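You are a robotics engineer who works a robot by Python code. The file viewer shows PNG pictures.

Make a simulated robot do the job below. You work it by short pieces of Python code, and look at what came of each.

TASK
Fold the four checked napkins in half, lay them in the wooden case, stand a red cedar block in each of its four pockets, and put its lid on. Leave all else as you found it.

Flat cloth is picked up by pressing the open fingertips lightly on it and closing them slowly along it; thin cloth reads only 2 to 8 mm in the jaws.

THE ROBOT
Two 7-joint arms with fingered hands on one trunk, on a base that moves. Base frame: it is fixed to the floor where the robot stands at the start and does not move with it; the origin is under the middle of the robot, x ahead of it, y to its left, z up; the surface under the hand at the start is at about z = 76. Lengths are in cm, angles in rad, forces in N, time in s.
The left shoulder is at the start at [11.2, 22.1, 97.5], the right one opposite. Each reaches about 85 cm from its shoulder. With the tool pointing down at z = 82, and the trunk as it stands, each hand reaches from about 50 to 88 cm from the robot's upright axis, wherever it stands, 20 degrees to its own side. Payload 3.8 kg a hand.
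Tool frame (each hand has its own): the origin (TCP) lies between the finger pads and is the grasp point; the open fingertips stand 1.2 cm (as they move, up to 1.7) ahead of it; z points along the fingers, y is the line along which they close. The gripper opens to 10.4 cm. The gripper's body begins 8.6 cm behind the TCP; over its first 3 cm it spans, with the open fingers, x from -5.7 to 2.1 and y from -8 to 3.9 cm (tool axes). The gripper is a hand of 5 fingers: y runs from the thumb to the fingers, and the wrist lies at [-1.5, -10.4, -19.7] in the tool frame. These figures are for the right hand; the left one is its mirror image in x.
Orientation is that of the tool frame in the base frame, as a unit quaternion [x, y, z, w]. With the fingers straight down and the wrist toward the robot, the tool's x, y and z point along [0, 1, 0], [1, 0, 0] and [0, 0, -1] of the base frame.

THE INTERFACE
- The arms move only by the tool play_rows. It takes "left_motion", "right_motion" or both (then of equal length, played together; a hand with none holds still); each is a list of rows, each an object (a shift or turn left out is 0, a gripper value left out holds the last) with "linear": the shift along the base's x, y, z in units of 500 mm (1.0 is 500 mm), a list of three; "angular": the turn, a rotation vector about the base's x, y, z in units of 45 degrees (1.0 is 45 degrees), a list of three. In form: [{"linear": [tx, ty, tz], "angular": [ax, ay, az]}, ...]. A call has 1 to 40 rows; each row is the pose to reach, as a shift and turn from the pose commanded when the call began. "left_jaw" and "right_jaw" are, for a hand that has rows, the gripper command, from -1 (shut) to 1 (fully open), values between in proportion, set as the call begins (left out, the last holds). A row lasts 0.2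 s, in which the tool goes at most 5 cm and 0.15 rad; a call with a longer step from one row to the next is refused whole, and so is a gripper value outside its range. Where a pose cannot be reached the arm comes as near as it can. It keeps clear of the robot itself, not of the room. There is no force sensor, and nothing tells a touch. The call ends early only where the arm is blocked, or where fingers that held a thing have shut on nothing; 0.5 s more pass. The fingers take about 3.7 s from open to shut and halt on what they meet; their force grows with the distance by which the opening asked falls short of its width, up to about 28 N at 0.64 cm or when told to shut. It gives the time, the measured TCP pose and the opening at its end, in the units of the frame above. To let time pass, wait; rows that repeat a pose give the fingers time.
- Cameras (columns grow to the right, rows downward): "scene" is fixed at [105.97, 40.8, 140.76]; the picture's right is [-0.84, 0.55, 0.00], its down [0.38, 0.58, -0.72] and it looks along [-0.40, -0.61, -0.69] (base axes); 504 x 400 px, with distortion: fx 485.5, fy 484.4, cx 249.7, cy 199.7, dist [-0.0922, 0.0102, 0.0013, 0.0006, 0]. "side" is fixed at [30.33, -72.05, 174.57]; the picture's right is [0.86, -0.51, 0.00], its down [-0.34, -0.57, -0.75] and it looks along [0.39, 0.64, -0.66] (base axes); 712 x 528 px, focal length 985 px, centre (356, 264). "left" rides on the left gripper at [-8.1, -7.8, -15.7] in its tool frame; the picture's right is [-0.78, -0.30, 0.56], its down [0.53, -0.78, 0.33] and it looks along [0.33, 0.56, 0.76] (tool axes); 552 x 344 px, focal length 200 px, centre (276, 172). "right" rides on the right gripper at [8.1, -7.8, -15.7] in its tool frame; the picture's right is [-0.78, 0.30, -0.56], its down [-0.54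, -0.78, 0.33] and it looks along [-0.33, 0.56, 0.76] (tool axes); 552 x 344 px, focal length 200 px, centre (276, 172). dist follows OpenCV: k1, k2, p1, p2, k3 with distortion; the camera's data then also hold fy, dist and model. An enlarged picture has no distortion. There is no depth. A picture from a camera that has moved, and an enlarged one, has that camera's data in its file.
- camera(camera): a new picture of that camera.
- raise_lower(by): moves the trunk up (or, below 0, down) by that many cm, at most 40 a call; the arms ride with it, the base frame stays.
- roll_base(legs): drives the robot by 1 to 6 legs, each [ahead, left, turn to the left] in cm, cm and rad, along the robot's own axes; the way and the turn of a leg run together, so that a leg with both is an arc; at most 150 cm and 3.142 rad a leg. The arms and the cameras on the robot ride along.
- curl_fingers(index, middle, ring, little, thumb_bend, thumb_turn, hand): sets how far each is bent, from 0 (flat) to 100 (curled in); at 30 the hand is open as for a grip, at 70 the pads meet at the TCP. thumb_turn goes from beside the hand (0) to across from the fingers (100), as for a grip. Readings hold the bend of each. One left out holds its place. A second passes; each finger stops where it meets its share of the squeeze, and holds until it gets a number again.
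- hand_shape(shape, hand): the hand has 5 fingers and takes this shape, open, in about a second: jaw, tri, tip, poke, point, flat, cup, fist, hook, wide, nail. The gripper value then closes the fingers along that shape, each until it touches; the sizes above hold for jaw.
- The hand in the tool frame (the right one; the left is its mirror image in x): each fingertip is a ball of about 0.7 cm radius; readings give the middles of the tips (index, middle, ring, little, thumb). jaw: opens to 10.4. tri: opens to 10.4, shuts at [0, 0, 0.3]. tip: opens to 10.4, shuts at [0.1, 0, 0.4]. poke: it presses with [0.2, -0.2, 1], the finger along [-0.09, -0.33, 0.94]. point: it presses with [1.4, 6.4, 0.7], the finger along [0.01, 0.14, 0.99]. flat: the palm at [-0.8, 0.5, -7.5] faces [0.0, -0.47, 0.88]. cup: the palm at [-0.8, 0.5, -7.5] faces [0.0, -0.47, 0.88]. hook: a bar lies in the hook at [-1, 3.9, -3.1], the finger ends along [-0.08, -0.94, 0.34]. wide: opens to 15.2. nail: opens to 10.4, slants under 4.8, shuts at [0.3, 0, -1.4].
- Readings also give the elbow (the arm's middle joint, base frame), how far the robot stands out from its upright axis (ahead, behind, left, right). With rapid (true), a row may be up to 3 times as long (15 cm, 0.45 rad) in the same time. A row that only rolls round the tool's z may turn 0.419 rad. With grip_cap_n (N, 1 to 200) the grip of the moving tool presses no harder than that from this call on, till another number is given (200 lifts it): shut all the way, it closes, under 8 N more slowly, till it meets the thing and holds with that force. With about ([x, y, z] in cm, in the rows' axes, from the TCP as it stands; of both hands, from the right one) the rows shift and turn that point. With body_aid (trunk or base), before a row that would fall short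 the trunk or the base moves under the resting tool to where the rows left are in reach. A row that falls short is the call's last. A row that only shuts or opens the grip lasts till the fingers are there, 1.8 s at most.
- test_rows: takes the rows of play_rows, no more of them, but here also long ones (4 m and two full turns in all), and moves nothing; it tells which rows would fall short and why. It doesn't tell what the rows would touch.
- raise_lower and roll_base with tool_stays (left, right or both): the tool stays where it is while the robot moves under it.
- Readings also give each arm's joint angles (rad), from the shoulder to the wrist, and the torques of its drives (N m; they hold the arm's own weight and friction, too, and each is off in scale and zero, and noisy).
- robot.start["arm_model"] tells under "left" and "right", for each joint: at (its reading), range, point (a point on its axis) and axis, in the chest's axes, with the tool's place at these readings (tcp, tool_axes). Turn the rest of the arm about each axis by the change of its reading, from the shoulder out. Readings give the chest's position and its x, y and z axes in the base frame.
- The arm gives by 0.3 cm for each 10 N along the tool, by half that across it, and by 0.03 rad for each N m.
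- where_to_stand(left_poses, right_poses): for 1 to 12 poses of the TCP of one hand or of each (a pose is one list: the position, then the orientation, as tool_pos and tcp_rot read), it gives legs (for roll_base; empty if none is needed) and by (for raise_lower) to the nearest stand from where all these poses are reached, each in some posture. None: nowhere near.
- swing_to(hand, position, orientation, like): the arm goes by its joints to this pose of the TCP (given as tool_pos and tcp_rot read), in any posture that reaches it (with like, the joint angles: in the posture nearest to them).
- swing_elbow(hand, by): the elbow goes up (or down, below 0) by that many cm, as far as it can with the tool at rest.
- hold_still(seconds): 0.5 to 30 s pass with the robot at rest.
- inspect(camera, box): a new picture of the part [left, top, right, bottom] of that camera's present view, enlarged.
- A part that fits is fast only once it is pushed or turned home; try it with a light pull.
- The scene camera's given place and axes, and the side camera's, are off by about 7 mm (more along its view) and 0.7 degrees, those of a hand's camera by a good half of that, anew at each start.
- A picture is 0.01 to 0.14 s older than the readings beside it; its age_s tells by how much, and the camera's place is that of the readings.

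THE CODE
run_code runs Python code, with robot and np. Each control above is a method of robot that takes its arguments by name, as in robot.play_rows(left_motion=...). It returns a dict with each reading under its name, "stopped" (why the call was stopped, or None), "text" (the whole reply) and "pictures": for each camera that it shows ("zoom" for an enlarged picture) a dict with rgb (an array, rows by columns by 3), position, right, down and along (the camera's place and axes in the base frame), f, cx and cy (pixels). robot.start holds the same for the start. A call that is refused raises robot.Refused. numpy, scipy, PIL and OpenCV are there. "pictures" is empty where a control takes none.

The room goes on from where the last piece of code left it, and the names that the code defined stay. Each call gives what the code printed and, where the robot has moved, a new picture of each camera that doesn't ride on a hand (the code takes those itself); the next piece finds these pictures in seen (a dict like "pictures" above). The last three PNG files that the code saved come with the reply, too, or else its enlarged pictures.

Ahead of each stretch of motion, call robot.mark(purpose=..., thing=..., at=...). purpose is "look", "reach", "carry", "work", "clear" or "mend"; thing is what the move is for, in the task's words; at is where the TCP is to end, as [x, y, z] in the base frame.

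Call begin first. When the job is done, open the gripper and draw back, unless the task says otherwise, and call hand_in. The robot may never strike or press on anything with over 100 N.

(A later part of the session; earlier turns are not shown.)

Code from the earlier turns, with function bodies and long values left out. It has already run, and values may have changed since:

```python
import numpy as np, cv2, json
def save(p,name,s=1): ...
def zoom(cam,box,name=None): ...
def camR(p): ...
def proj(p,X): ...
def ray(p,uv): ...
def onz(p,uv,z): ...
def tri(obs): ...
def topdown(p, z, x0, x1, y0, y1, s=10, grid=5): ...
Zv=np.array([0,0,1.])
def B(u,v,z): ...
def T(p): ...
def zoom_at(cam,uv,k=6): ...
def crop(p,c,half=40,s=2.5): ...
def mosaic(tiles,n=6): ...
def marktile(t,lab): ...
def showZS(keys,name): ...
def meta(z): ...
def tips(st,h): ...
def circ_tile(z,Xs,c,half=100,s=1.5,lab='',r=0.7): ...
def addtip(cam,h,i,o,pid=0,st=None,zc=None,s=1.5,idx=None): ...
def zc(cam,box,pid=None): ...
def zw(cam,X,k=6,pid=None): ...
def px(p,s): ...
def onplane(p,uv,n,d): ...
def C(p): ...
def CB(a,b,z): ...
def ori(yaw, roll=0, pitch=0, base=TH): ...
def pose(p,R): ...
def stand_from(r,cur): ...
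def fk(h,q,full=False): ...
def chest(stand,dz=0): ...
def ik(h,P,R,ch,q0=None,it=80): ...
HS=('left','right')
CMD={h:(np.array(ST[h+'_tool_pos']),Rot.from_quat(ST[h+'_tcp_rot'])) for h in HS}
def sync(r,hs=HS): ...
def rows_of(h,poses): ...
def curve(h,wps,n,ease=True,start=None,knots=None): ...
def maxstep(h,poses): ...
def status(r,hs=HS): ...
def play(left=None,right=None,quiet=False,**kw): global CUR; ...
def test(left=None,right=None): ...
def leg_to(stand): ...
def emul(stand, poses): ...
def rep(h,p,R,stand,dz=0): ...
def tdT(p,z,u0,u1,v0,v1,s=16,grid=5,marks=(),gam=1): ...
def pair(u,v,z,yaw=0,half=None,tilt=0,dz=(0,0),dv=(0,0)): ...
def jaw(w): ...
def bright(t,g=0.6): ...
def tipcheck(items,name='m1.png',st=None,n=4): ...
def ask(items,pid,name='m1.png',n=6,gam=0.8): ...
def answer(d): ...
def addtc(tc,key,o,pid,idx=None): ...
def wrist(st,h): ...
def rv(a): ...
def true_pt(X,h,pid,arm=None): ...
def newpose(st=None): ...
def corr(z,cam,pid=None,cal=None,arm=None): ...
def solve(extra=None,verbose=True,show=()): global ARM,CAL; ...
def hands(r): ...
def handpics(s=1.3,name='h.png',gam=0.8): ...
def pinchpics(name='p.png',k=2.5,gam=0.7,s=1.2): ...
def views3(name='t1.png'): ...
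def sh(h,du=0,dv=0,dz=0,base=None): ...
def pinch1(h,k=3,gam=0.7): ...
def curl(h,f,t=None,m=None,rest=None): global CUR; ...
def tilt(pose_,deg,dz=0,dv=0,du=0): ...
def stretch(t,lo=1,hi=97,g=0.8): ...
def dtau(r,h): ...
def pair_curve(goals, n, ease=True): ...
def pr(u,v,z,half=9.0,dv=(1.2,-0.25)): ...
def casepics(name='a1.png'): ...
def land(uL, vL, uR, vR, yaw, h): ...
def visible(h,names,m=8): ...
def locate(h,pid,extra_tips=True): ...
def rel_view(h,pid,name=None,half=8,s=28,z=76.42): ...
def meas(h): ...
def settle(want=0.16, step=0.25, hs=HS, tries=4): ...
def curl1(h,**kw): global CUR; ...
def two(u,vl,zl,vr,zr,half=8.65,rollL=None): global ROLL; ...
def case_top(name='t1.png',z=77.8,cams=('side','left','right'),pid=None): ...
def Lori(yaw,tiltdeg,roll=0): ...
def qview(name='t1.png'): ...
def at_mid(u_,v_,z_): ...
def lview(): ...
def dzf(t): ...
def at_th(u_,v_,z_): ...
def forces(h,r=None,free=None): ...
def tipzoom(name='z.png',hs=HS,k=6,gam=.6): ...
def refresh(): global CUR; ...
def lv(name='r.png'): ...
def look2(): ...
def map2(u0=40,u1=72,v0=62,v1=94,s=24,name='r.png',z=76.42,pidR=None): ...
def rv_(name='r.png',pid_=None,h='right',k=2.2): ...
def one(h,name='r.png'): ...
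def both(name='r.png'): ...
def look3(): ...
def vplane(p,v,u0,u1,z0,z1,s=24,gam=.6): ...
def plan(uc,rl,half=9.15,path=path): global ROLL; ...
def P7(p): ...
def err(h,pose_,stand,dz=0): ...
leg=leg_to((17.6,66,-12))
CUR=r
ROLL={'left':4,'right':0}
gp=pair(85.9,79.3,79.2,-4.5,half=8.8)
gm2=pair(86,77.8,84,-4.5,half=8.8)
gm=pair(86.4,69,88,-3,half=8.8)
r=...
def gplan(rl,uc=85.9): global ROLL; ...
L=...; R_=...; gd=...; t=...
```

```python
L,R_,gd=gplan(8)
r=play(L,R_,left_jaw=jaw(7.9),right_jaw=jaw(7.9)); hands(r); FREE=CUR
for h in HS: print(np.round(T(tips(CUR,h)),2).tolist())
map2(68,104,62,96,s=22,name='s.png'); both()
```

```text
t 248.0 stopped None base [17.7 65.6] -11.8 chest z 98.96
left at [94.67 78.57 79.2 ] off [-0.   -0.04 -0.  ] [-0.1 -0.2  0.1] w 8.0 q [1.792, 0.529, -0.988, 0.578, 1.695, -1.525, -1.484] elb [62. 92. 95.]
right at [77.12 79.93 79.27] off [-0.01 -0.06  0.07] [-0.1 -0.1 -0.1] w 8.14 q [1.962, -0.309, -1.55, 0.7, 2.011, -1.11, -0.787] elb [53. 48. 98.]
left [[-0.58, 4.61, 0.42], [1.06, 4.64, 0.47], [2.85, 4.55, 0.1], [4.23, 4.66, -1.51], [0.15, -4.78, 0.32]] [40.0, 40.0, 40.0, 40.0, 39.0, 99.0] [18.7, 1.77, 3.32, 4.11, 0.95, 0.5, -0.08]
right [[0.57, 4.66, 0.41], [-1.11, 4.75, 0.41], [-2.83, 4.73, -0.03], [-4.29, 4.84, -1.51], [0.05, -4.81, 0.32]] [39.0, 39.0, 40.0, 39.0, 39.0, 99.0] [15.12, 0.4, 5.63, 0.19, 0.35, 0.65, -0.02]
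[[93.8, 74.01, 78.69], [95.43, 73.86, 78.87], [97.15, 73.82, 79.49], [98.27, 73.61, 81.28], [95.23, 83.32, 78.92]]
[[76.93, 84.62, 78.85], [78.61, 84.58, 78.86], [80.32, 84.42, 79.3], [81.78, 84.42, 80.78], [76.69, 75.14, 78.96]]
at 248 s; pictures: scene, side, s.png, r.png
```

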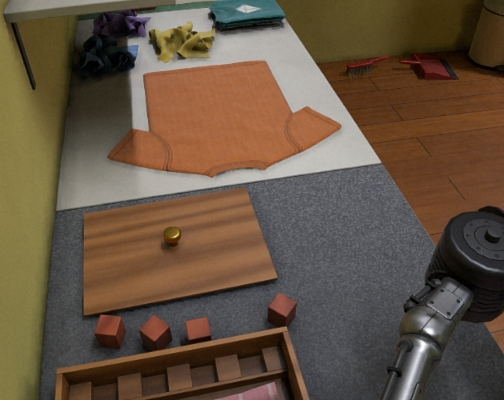

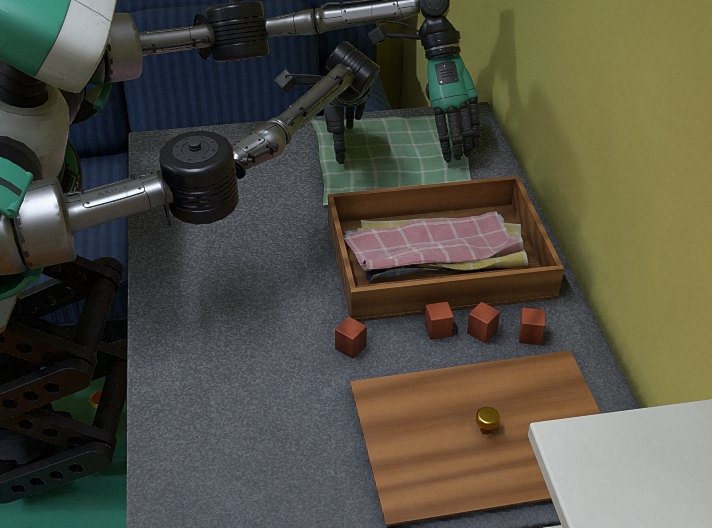

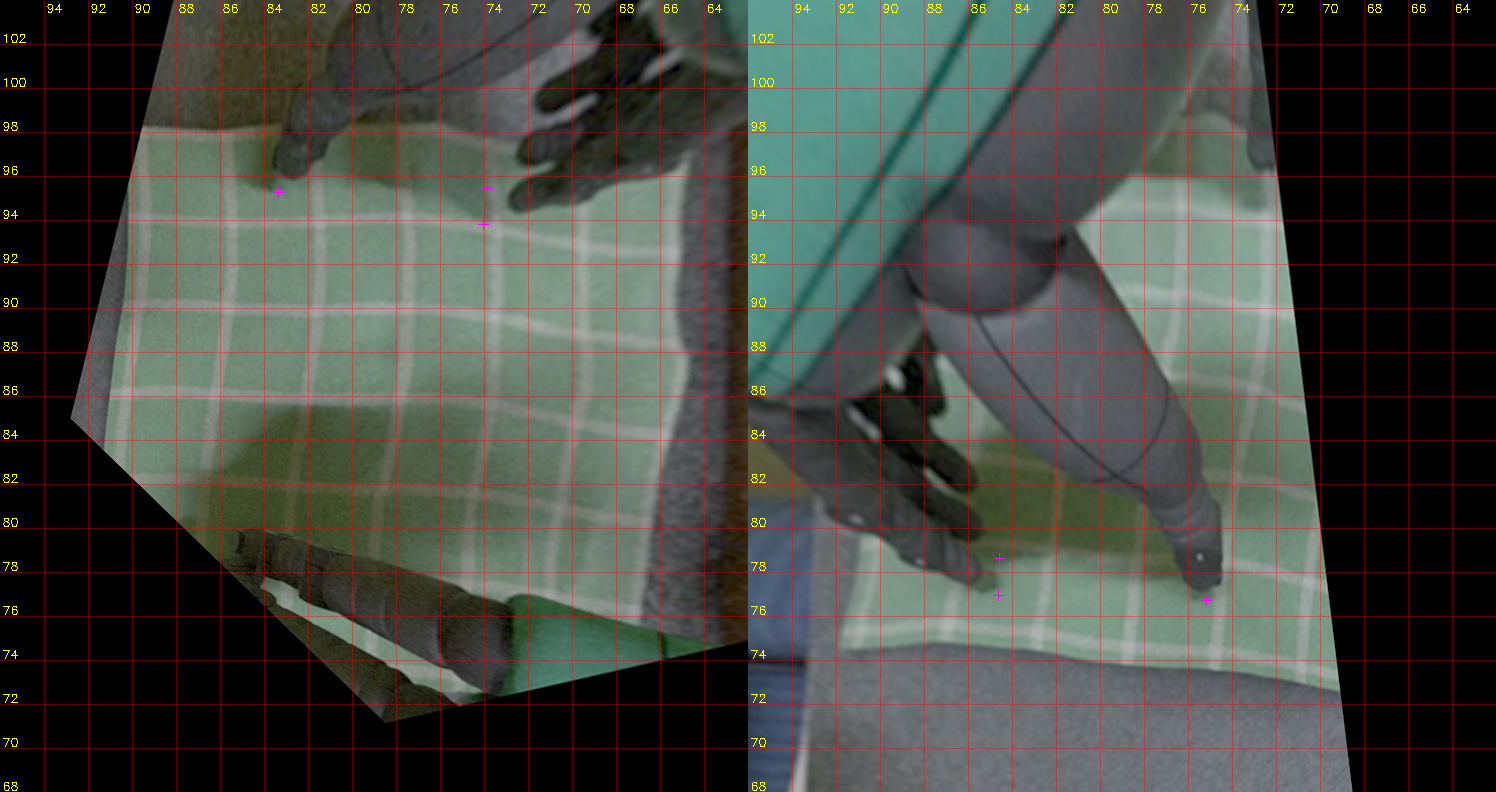

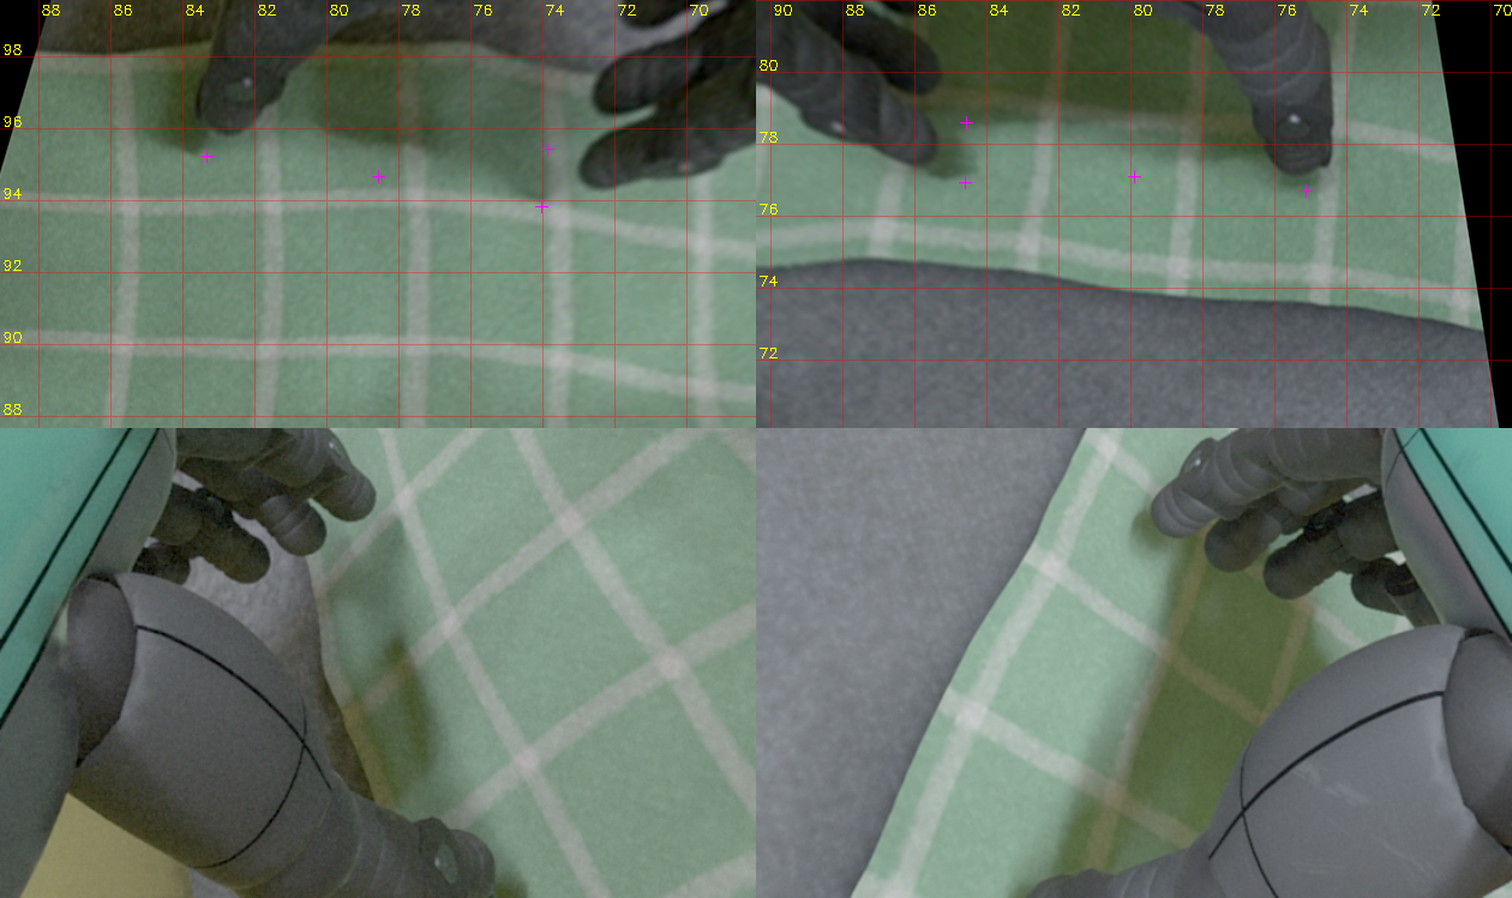

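```python
ROLL={'left':8,'right':0}; PIT={'left':-0.8,'right':0.3}
gl=pair(86,0,0,-2,half=8)['left'][1]; gr=pair(86,0,0,-6,half=8)['right'][1]
GL=(B(94.55,77.85,77.5),gl); GR=(B(77.45,78.95,77.1),gr)
L=curve('left',[(GL[0]+.8*Zv,gl),GL],5); R_=curve('right',[(GR[0]+.8*Zv,gr),GR],5)
r=play(L,R_)
for h in HS: forces(h)
```

```text
t 249.3 stopped None base [17.7 65.6] -11.8 chest z 98.94
left at [94.52 77.76 77.54] off [-0.03 -0.09  0.04] [ 0.   0.1 -0.2] w 8.0 q [1.756, 0.567, -1.044, 0.656, 1.761, -1.45, -1.428] elb [61. 93. 94.]
right at [77.46 78.9  77.08] off [ 0.01 -0.05 -0.02] [0.  0.3 0.2] w 8.14 q [1.92, -0.265, -1.562, 0.749, 1.99, -1.07, -0.773] elb [53. 47. 97.]
   left thumb/fingers N [ 0.7 -0.7] dt [-0.24 -0.45  0.95 -0.59  0.01 -0.01 -0.05] res [-0.24 -0.44  0.9  -0.59 -0.05 -0.02 -0.06] off z 0.04 tips z [77.11 77.28 77.18]
   right thumb/fingers N [-2.   0.4] dt [ 0.76 -0.73  0.41 -0.11  0.06  0.02 -0.05] res [ 0.04 -0.72 -0.02 -0.12  0.   -0.01 -0.07] off z -0.02 tips z [76.7  76.69 76.74]
at 249 s; pictures: scene, side
```

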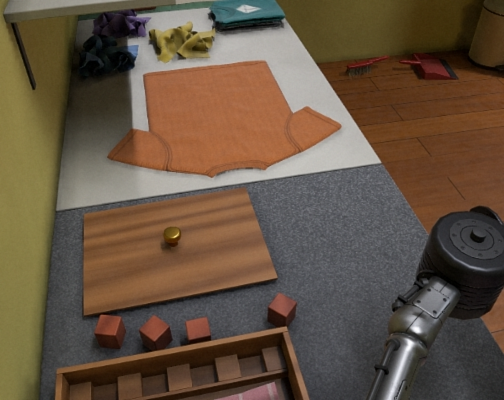

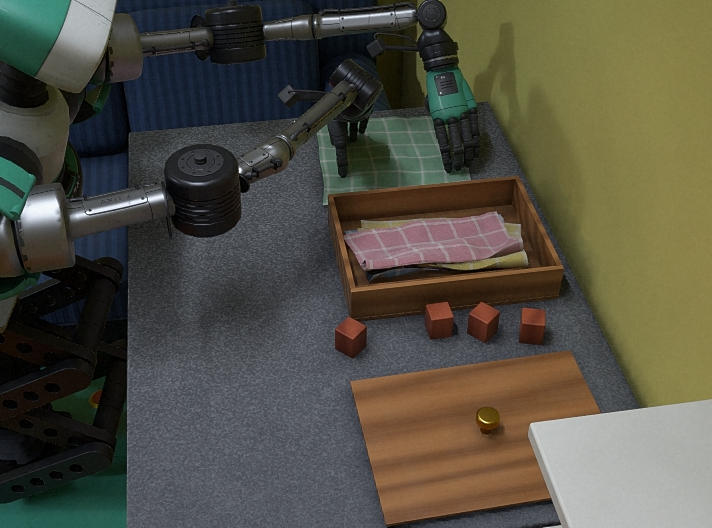

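```python
FREE=CUR
r=play([sh('left',dz=-0.25)]*2,[sh('right',dz=-0.3)]*2,quiet=True)
for h in HS: forces(h)
tipzoom()
```

```text
left thumb/fingers N [-1.   0.8] dt [ 0.24  0.89 -0.37  0.23 -0.02 -0.08  0.02] res [ 0.12  0.87 -0.35  0.19  0.04 -0.07  0.03] off z 0.06 tips z [76.88 77.05 76.95]
   right thumb/fingers N [-0.2  3. ] dt [-1.57 -0.11 -0.85 -0.23 -0.24 -0.38 -0.04] res [-0.31 -0.14  0.26 -0.2   0.06 -0.08 -0.02] off z 0.17 tips z [76.61 76.6  76.61]
at 250 s; pictures: scene, side, z.png
```

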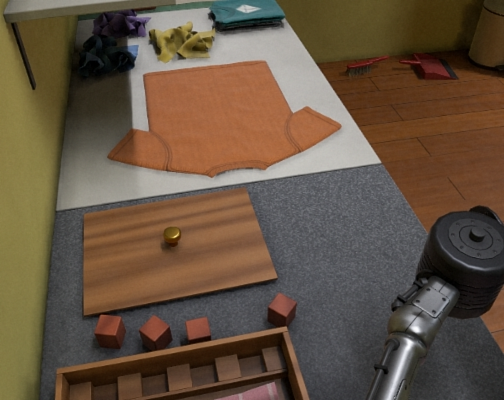

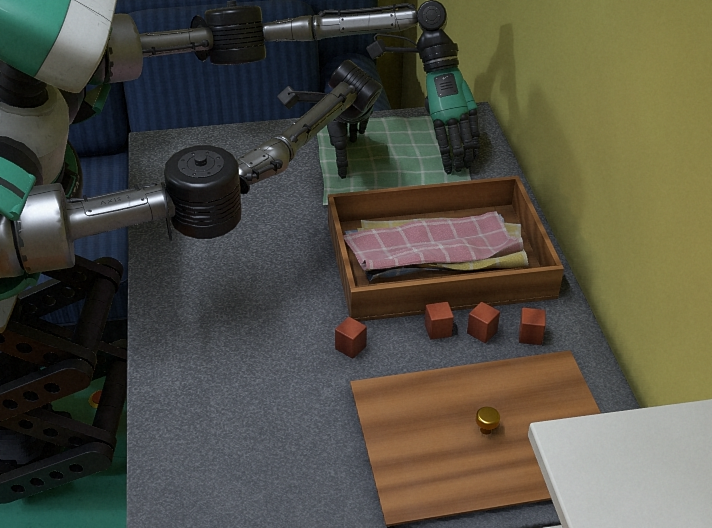

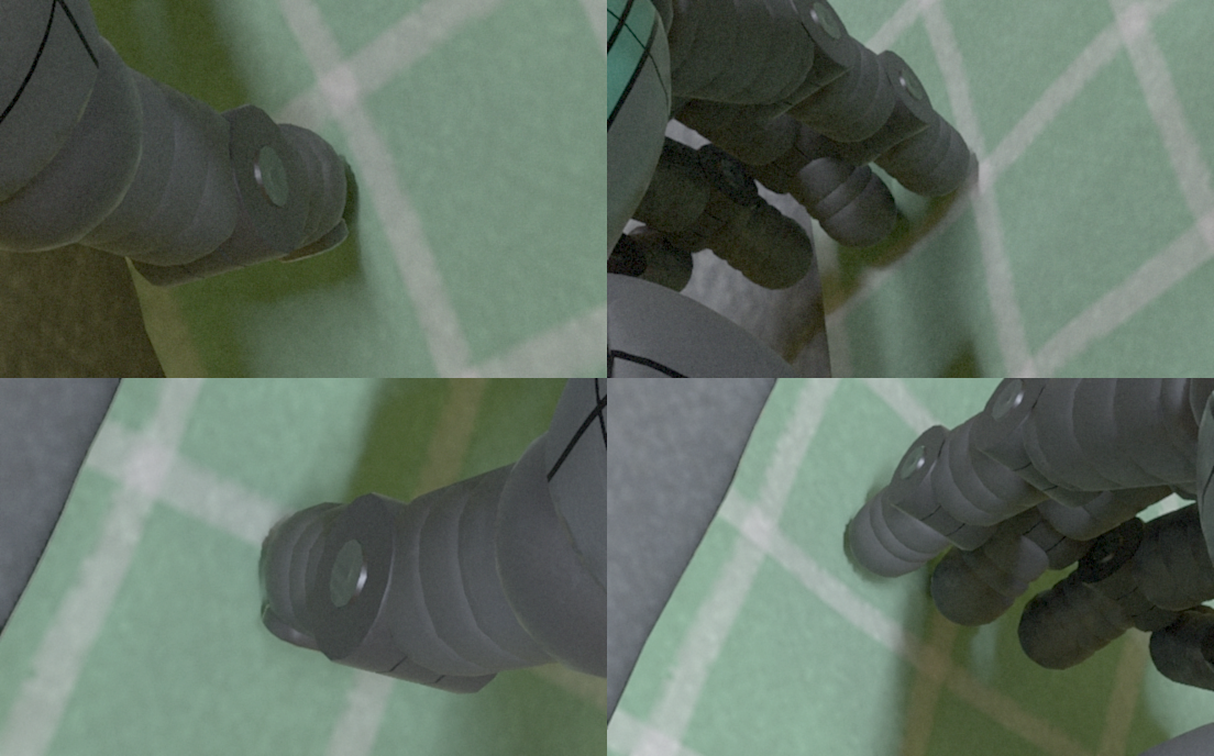

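```python
robot.mark(purpose='work',thing='green napkin',at=list(CMD['left'][0]))
r=play([sh('left',dz=-0.2)]*2,[tilt(CMD['right'],0.3,dz=0.02)]*2,quiet=True)
for h in HS: forces(h)
r=curl1('right',index=62,middle=62,ring=62,little=62); forces('right'); forces('left')
one('right')
```

```text
left thumb/fingers N [0.4 3.1] dt [-2.15  0.48 -1.45 -0.03 -0.42 -0.32  0.  ] res [ 0.04  0.49 -0.32  0.48  0.06 -0.16  0.02] off z 0.21 tips z [76.87 77.03 76.87]
   right thumb/fingers N [-4.   4.8] dt [-0.5  -0.02 -0.57 -0.2  -0.15 -0.4   0.02] res [-0.17 -0.04  0.04 -0.18  0.11 -0.1   0.02] off z 0.13 tips z [76.6  76.57 76.61]
curl right {'index': 62, 'middle': 62, 'ring': 62, 'little': 62} t 252.4 None off [-0.05  0.05  0.21] w 4.07 [[0.53, 1.81, 0.44], [-1.11, 1.84, 0.5], [-2.68, 1.75, 0.04], [-4.28, 1.98, -1.2], [-0.02, -3.68, 0.34]] [61.0, 60.0, 62.0, 62.0, 49.0, 100.0]
   right thumb/fingers N [-9.6 12. ] dt [-1.12  0.76 -1.33 -0.42 -0.42 -0.65  0.02] res [-0.11  0.72  0.02 -0.38  0.08 -0.07  0.02] off z 0.21 tips z [76.62 76.55 76.64]
   left thumb/fingers N [1.3 2.6] dt [-2.43  0.49 -1.43  0.02 -0.37 -0.39  0.  ] res [-0.04  0.52 -0.27  0.58  0.08 -0.24  0.02] off z 0.26 tips z [76.91 77.09 76.87]
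at 253 s; pictures: scene, side, r.png
```

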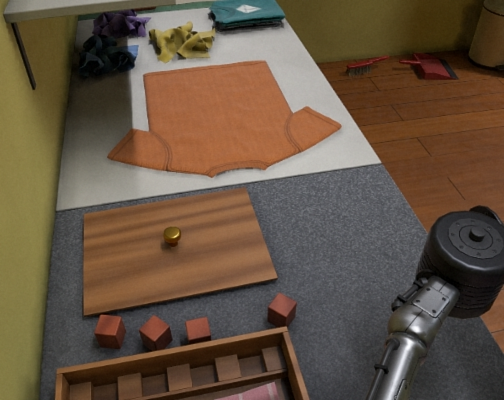

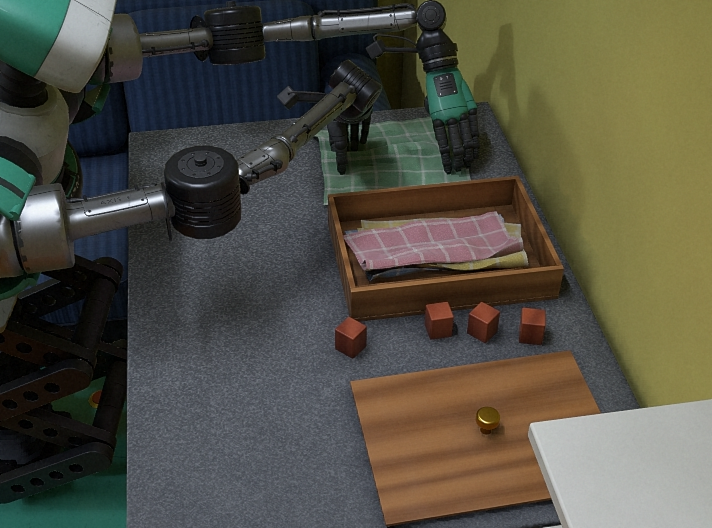

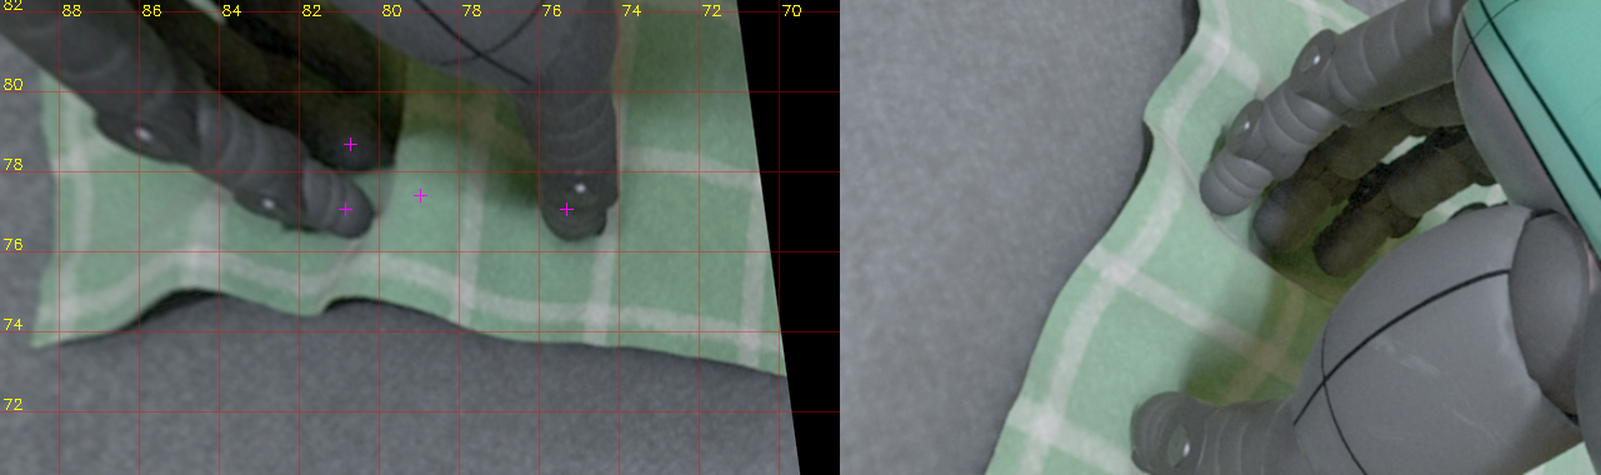

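```python
r=curl1('right',index=69,middle=68,ring=66,little=66); forces('right')
r=play([sh('left',dz=0.08)],None,quiet=True)
r=curl1('left',index=60,middle=58,ring=58,little=58,thumb_bend=39); forces('left')
both()
```

```text
curl right {'index': 69, 'middle': 68, 'ring': 66, 'little': 66} t 253.6 None off [-0.06  0.04  0.22] w 3.38 [[0.73, 1.15, 0.52], [-1.09, 0.96, 0.4], [-2.67, 1.2, 0.02], [-4.32, 1.46, -1.17], [-0.02, -3.68, 0.34]] [66.0, 68.0, 66.0, 66.0, 52.0, 100.0]
   right thumb/fingers N [-13.   15.4] dt [-1.08  0.7  -1.45 -0.43 -0.46 -0.71 -0.05] res [-0.06  0.66 -0.01 -0.39  0.1  -0.08 -0.04] off z 0.22 tips z [76.54 76.65 76.65]
curl left {'index': 60, 'middle': 58, 'ring': 58, 'little': 58, 'thumb_bend': 39} t 255.3 None off [-0.12 -0.22  0.27] w 7.22 [[-0.6, 3.84, 0.54], [1.17, 2.33, 0.42], [2.81, 2.41, -0.03], [4.4, 3.32, -1.17], [0.04, -4.75, 0.3]] [45.0, 57.0, 57.0, 51.0, 39.0, 99.0]
   left thumb/fingers N [-8.  11.8] dt [-2.44  2.12 -1.78 -0.99 -1.12 -0.26 -0.07] res [ 0.07  2.02  0.01 -0.45 -0.    0.06  0.01] off z 0.27 tips z [76.87 77.2  77.  ]
at 255 s; pictures: scene, side, r.png
```

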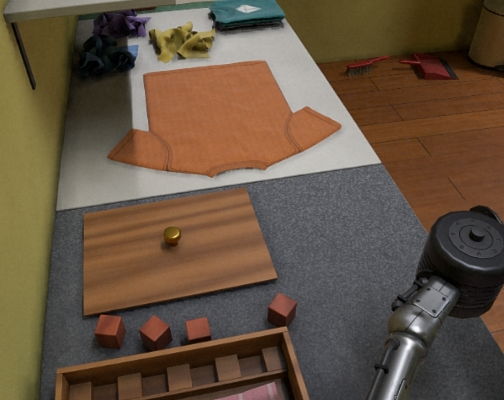

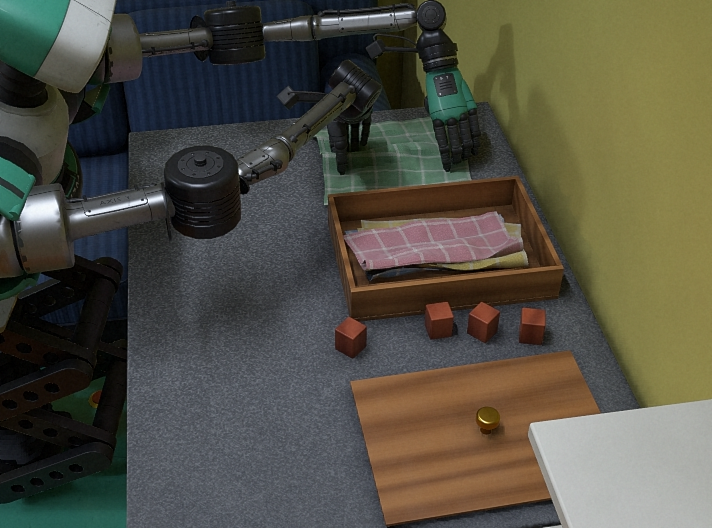

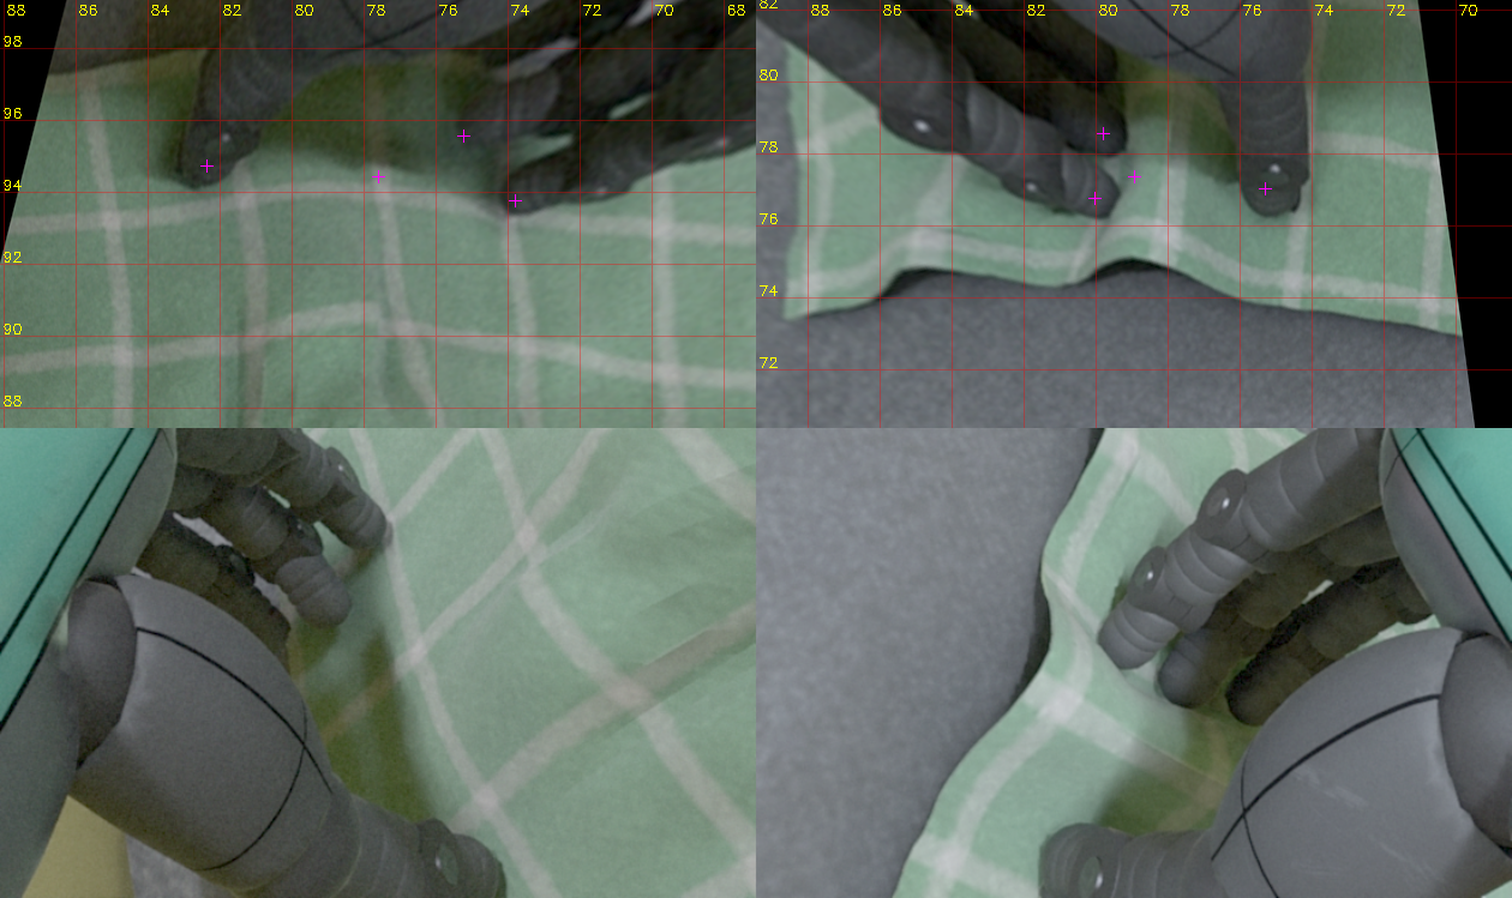

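```python
r=play([sh('left',dz=0.12)]*2,[tilt(CMD['right'],1.5,dz=-0.02)]*2,quiet=True); forces('left'); forces('right'); print(r['left_fingertips'],r['left_bend'])
r=curl1('right',thumb_bend=66); forces('right'); forces('left'); print(r['left_fingertips'],r['left_bend'])
both()
```

```text
left thumb/fingers N [-7.8 10. ] dt [-1.34  1.82 -1.53 -0.53 -0.86 -0.22 -0.03] res [ 0.17  1.72 -0.27 -0.22  0.02  0.02  0.04] off z 0.18 tips z [76.96 77.22 77.05]
   right thumb/fingers N [-3.9  6.3] dt [-1.32  0.01 -0.87 -0.26 -0.28 -0.37 -0.03] res [-0.22 -0.04  0.21 -0.21  0.02 -0.04 -0.02] off z 0.24 tips z [76.61 76.68 76.56]
[[-0.64, 3.67, 0.46], [1.17, 2.33, 0.42], [2.81, 2.41, -0.03], [4.29, 2.67, -1.23], [0.04, -4.75, 0.3]] [46.0, 57.0, 57.0, 57.0, 39.0, 99.0]
curl right {'thumb_bend': 66} t 256.7 None off [-0.01 -0.35  0.31] w 1.4 [[0.61, 0.76, 0.36], [-1.09, 0.96, 0.4], [-2.67, 1.2, 0.02], [-4.32, 1.46, -1.17], [0.08, -2.05, 0.46]] [69.0, 68.0, 66.0, 66.0, 67.0, 100.0]
   right thumb/fingers N [ 26.9 -22.7] dt [-2.32 -1.61 -0.72  1.12  0.16  0.2   0.02] res [-0.42 -1.65  0.06  1.16  0.1  -0.07  0.1 ] off z 0.31 tips z [76.77 76.74 76.58]
   left thumb/fingers N [-6.   8.7] dt [-1.67  1.52 -1.37 -0.64 -0.78 -0.24 -0.04] res [ 0.1   1.45 -0.1  -0.26  0.02 -0.01  0.01] off z 0.19 tips z [77.04 77.23 77.06]
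[[-0.54, 3.52, 0.4], [1.17, 2.33, 0.42], [2.81, 2.41, -0.03], [4.29, 2.67, -1.23], [0.04, -4.75, 0.3]] [47.0, 57.0, 57.0, 57.0, 40.0, 99.0]
at 257 s; pictures: scene, side, r.png
```

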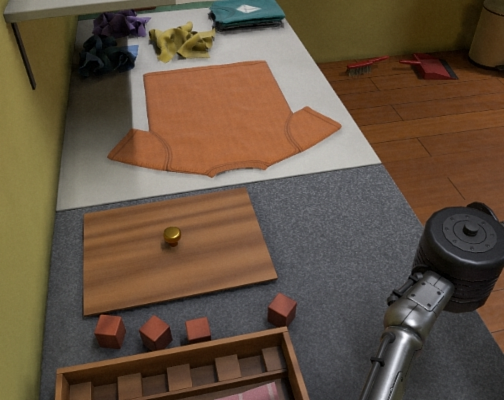

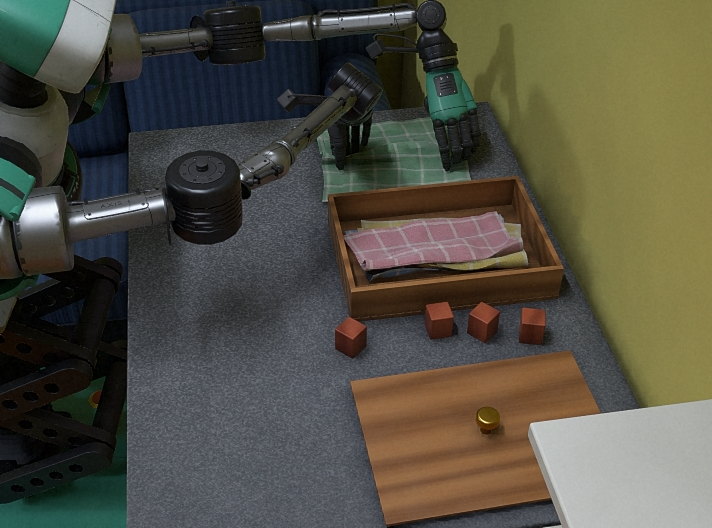

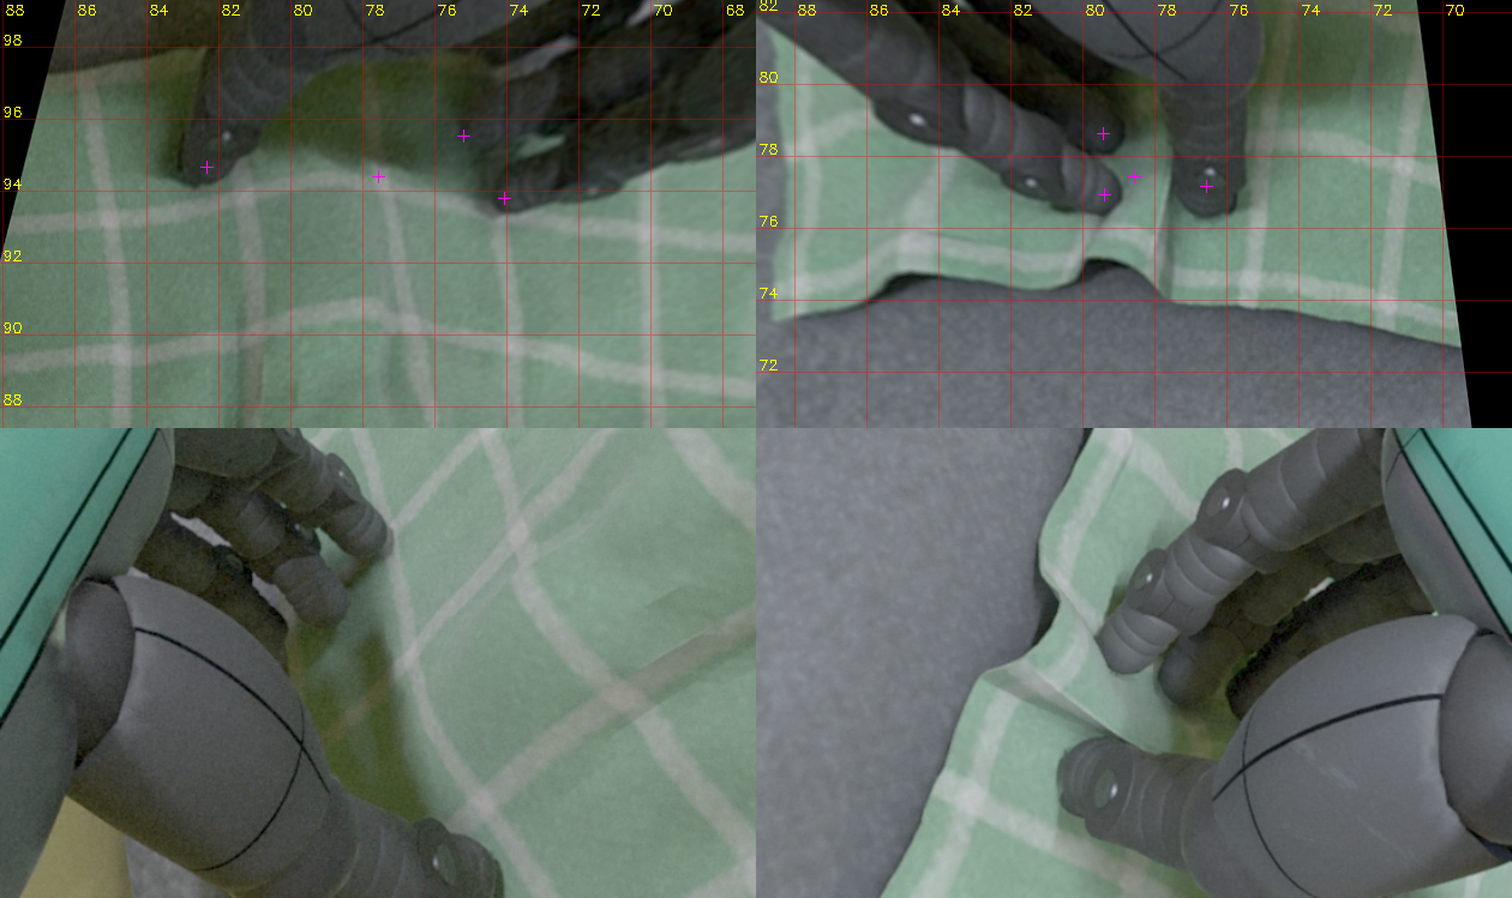

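```python
X=tips(CUR,'right')
a=bright(np.asarray(zw('side',X[4]+B(0,1.5,.5),6)['rgb']),.55)
b=robot.camera(camera='right')['pictures']['right']
c=bright(np.asarray(zoom_at('right',proj(corr(b,'right'),(X[4]+X[0])/2),5.5)['rgb']),.55)
save(np.hstack([a,cv2.resize(c,(int(c.shape[1]*a.shape[0]/c.shape[0]),a.shape[0]))]),'r.png',1.05)
save(bright(np.asarray(robot.camera(camera='left')['pictures']['left']['rgb']),.5),'s.png',2)
```

```text
at 257 s; pictures: r.png, s.png
```

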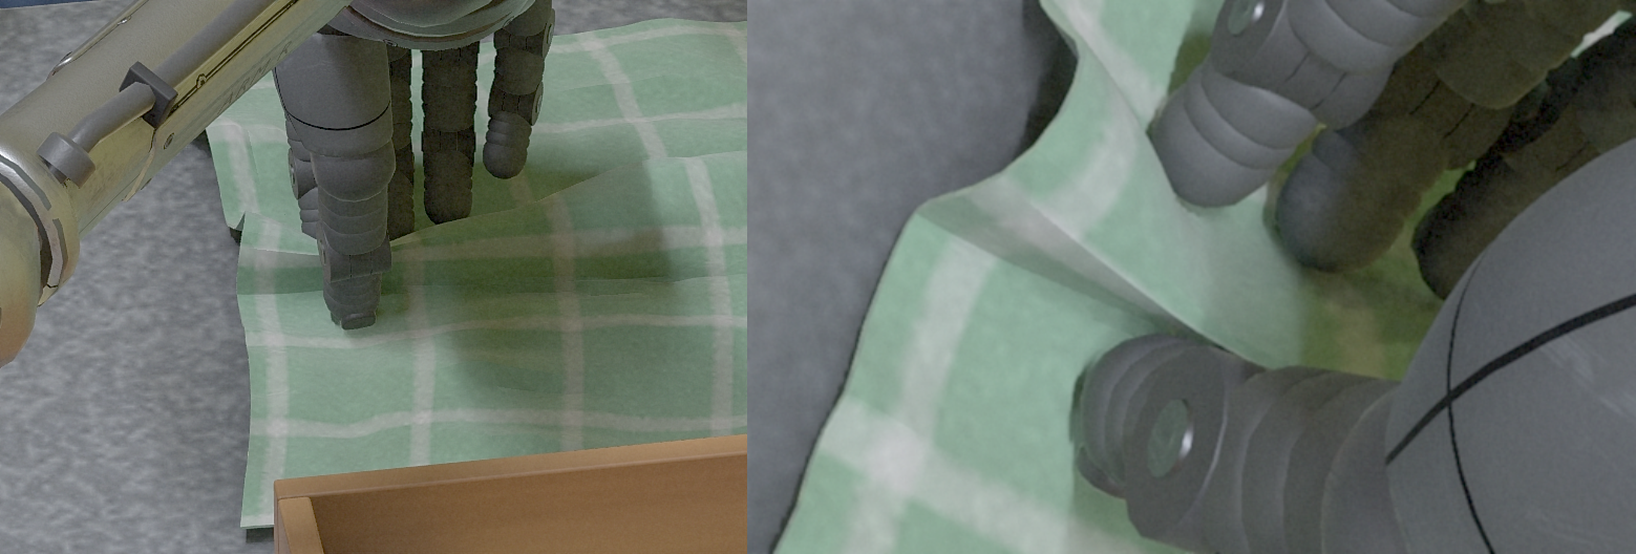

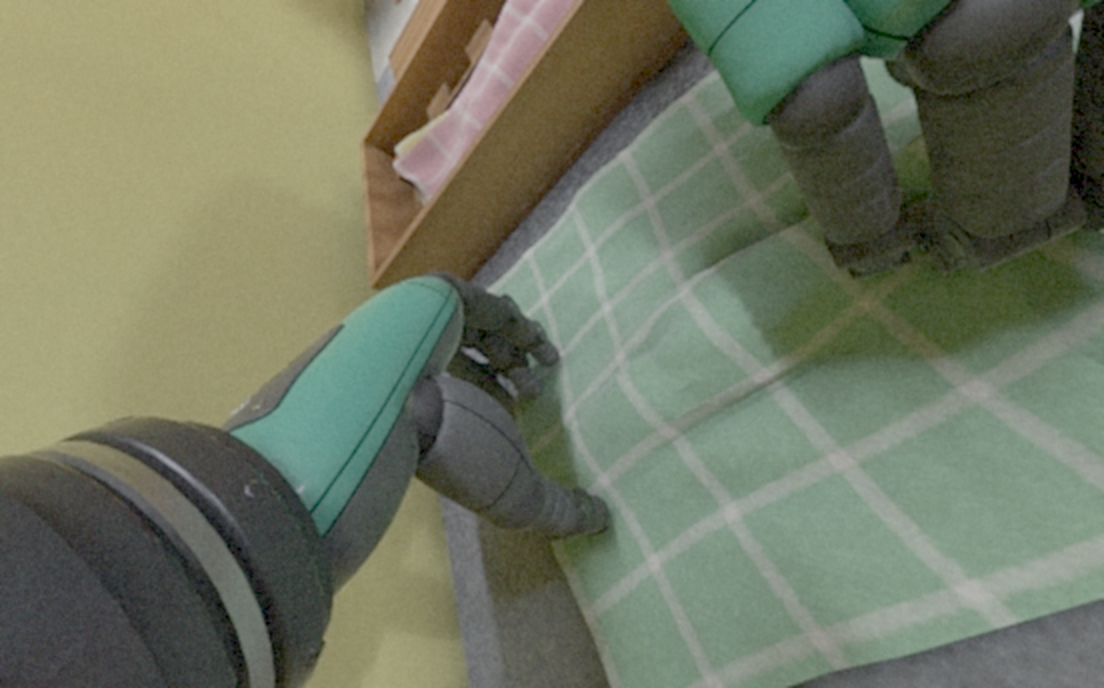

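```python
r=play([sh('left',dz=0.1)]*2,[sh('right',dz=0.22)]*2,quiet=True); forces('left'); forces('right'); print(r['left_fingertips'],r['left_bend'],r['right_fingertips'],r['right_bend'])
r=curl1('right',index=53,middle=53,ring=53,little=53,thumb_bend=63); forces('right'); forces('left'); print(r['left_fingertips'],r['left_bend'])
both()
```

```text
left thumb/fingers N [-5.7  6.4] dt [-0.36  1.47 -0.99 -0.23 -0.5  -0.07 -0.03] res [ 0.18  1.39 -0.36 -0.13  0.01  0.07  0.01] off z 0.14 tips z [76.92 77.28 77.12]
   right thumb/fingers N [ 5.5 -5.1] dt [-0.75 -0.33  0.39  0.43  0.08  0.01 -0.02] res [-0.59 -0.33  0.41  0.43  0.05 -0.06 -0.  ] off z 0.07 tips z [76.76 76.73 76.64]
[[-0.56, 3.47, 0.56], [1.17, 2.33, 0.42], [2.81, 2.41, -0.03], [4.29, 2.67, -1.23], [0.04, -4.75, 0.3]] [48.0, 57.0, 57.0, 57.0, 40.0, 99.0] [[0.61, 0.76, 0.36], [-1.09, 0.96, 0.4], [-2.67, 1.2, 0.02], [-4.32, 1.46, -1.17], [0.19, -1.48, 0.4]] [69.0, 68.0, 66.0, 66.0, 66.0, 100.0]
curl right {'index': 53, 'middle': 53, 'ring': 53, 'little': 53, 'thumb_bend': 63} t 258.5 None off [-0.03 -0.06  0.05] w 2.94 [[0.58, 2.69, 0.44], [-1.09, 2.93, 0.43], [-2.76, 2.99, 0.06], [-4.24, 3.16, -1.21], [0.22, -1.77, 0.34]] [55.0, 53.0, 53.0, 53.0, 63.0, 100.0]
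   right thumb/fingers N [-2.4  1.7] dt [ 0.    0.32  0.38  0.26  0.01 -0.05  0.02] res [-0.28  0.33  0.24  0.25  0.01 -0.03  0.01] off z 0.05 tips z [76.74 76.75 76.66]
   left thumb/fingers N [-3.5  4.9] dt [-0.83  0.64 -0.8  -0.29 -0.44 -0.07 -0.03] res [ 0.07  0.6  -0.13 -0.1  -0.    0.05  0.  ] off z 0.15 tips z [76.96 77.28 77.14]
[[-0.68, 3.42, 0.5], [1.17, 2.33, 0.42], [2.81, 2.41, -0.03], [4.29, 2.67, -1.23], [0.04, -4.75, 0.3]] [49.0, 57.0, 57.0, 57.0, 40.0, 99.0]
at 258 s; pictures: scene, side, r.png
```

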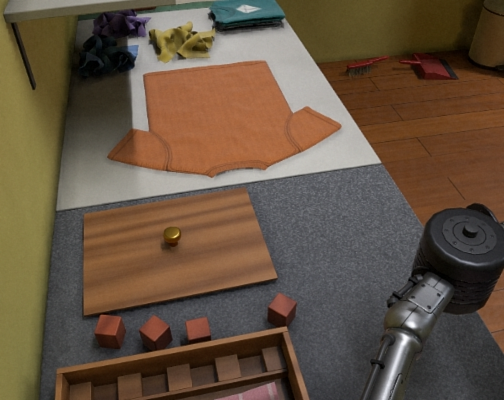

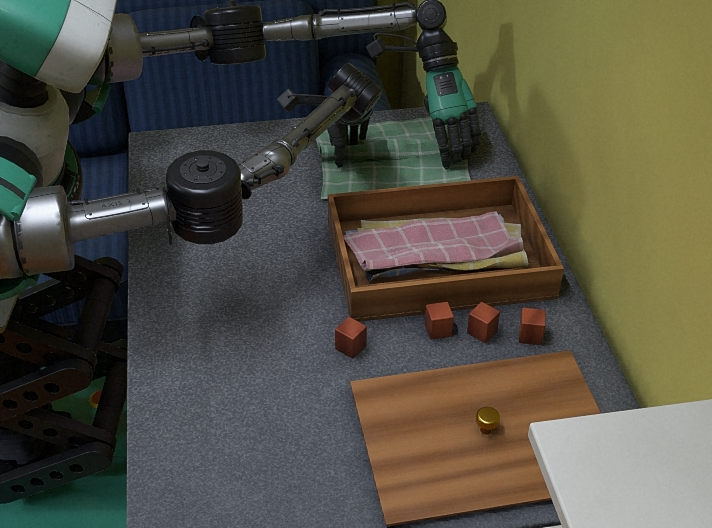

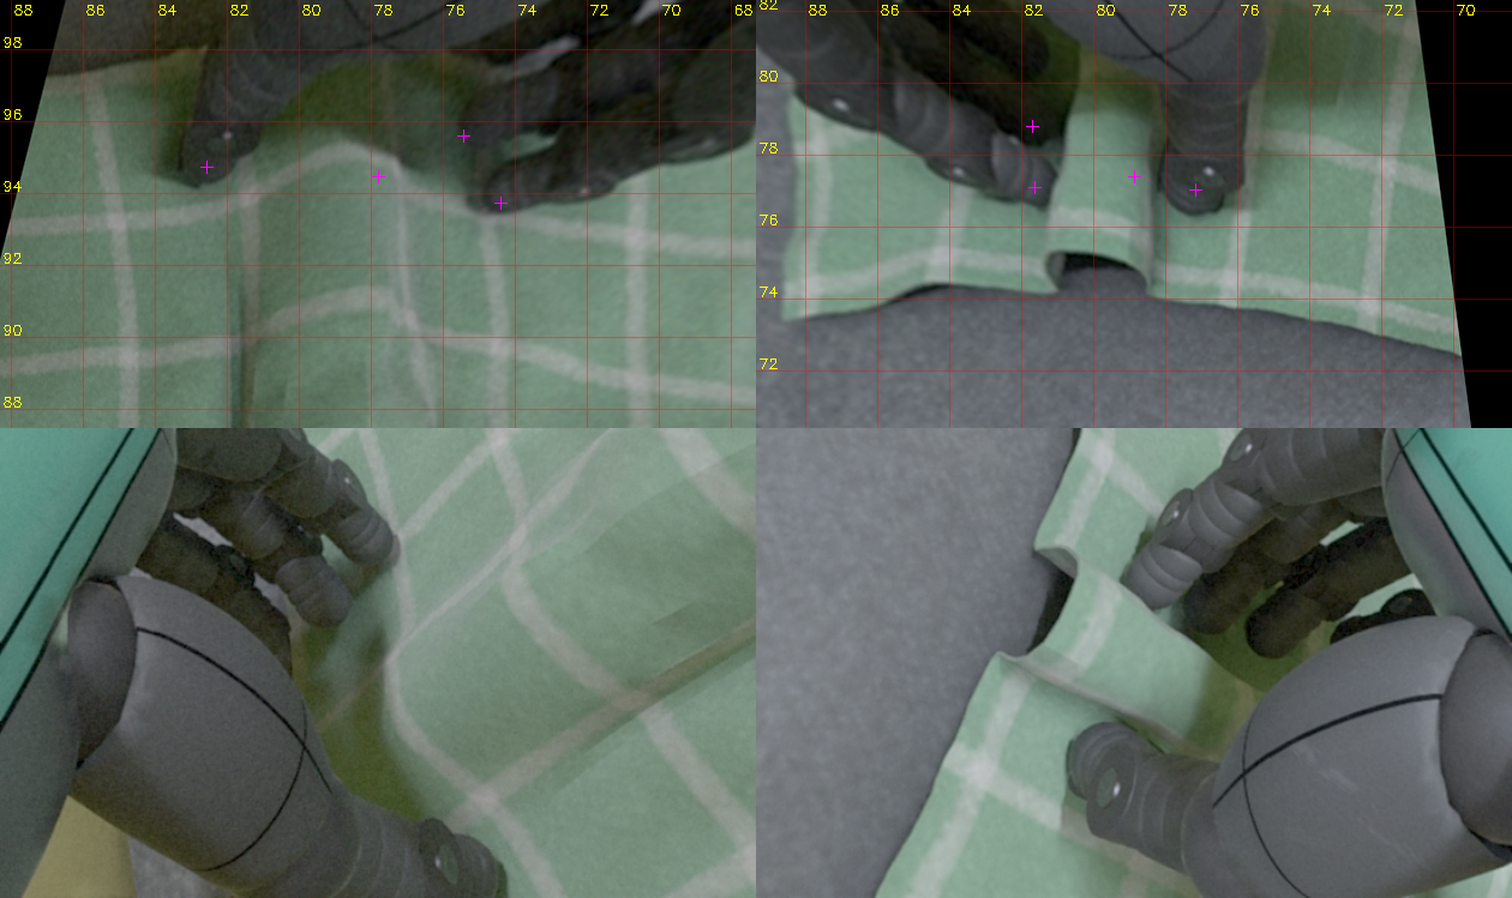

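```python
r=play([sh('left',dz=0.08)],[sh('right',dz=0.12)],quiet=True)
r=curl1('right',thumb_bend=53); forces('left'); print(r['left_fingertips'],r['left_bend'])
r=play(None,[sh('right',dz=-0.28)]*2,quiet=True); forces('right')
r=curl1('right',thumb_bend=70); forces('right'); forces('left'); print(r['left_fingertips'],r['left_bend'])
both()
```

```text
curl right {'thumb_bend': 53} t 260.1 None off [ 0.01 -0.03 -0.04] w 4.37 [[0.7, 2.91, 0.5], [-1.09, 2.93, 0.43], [-2.76, 2.99, 0.06], [-4.24, 3.16, -1.21], [0.11, -3.02, 0.41]] [53.0, 53.0, 53.0, 53.0, 55.0, 100.0]
   left thumb/fingers N [-1.   0.7] dt [ 0.18  0.48 -0.22  0.27 -0.01 -0.04  0.04] res [ 0.04  0.47 -0.24  0.23  0.02 -0.03  0.04] off z -0.01 tips z [77.03 77.2  77.07]
[[-0.64, 2.16, 0.33], [1.17, 2.33, 0.42], [2.81, 2.41, -0.03], [4.29, 2.67, -1.23], [0.04, -4.75, 0.3]] [59.0, 57.0, 57.0, 57.0, 40.0, 99.0]
   right thumb/fingers N [0.7 2.2] dt [-1.64 -0.31 -0.84  0.   -0.15 -0.34 -0.05] res [-0.35 -0.36  0.22  0.06  0.1  -0.1  -0.03] off z 0.2 tips z [76.67 76.74 76.53]
curl right {'thumb_bend': 70} t 261.5 None off [ 0.02 -0.18  0.28] w 2.76 [[0.7, 2.91, 0.5], [-1.09, 2.93, 0.43], [-2.76, 2.99, 0.06], [-4.24, 3.16, -1.21], [0.16, -1.37, 0.51]] [53.0, 53.0, 53.0, 53.0, 69.0, 100.0]
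   right thumb/fingers N [ 20.9 -16.5] dt [-2.37 -0.9  -0.66  1.    0.13  0.21 -0.01] res [-0.4  -0.94  0.14  1.05  0.07 -0.06  0.07] off z 0.28 tips z [76.74 76.81 76.58]
   left thumb/fingers N [-1.7  1. ] dt [ 0.55  0.79 -0.27  0.31  0.01 -0.04  0.03] res [ 0.12  0.76 -0.38  0.2   0.04 -0.04  0.04] off z 0.01 tips z [77.05 77.22 77.09]
[[-0.64, 2.16, 0.33], [1.17, 2.33, 0.42], [2.81, 2.41, -0.03], [4.29, 2.67, -1.23], [0.04, -4.75, 0.3]] [59.0, 57.0, 57.0, 57.0, 40.0, 99.0]
at 262 s; pictures: scene, side, r.png
```

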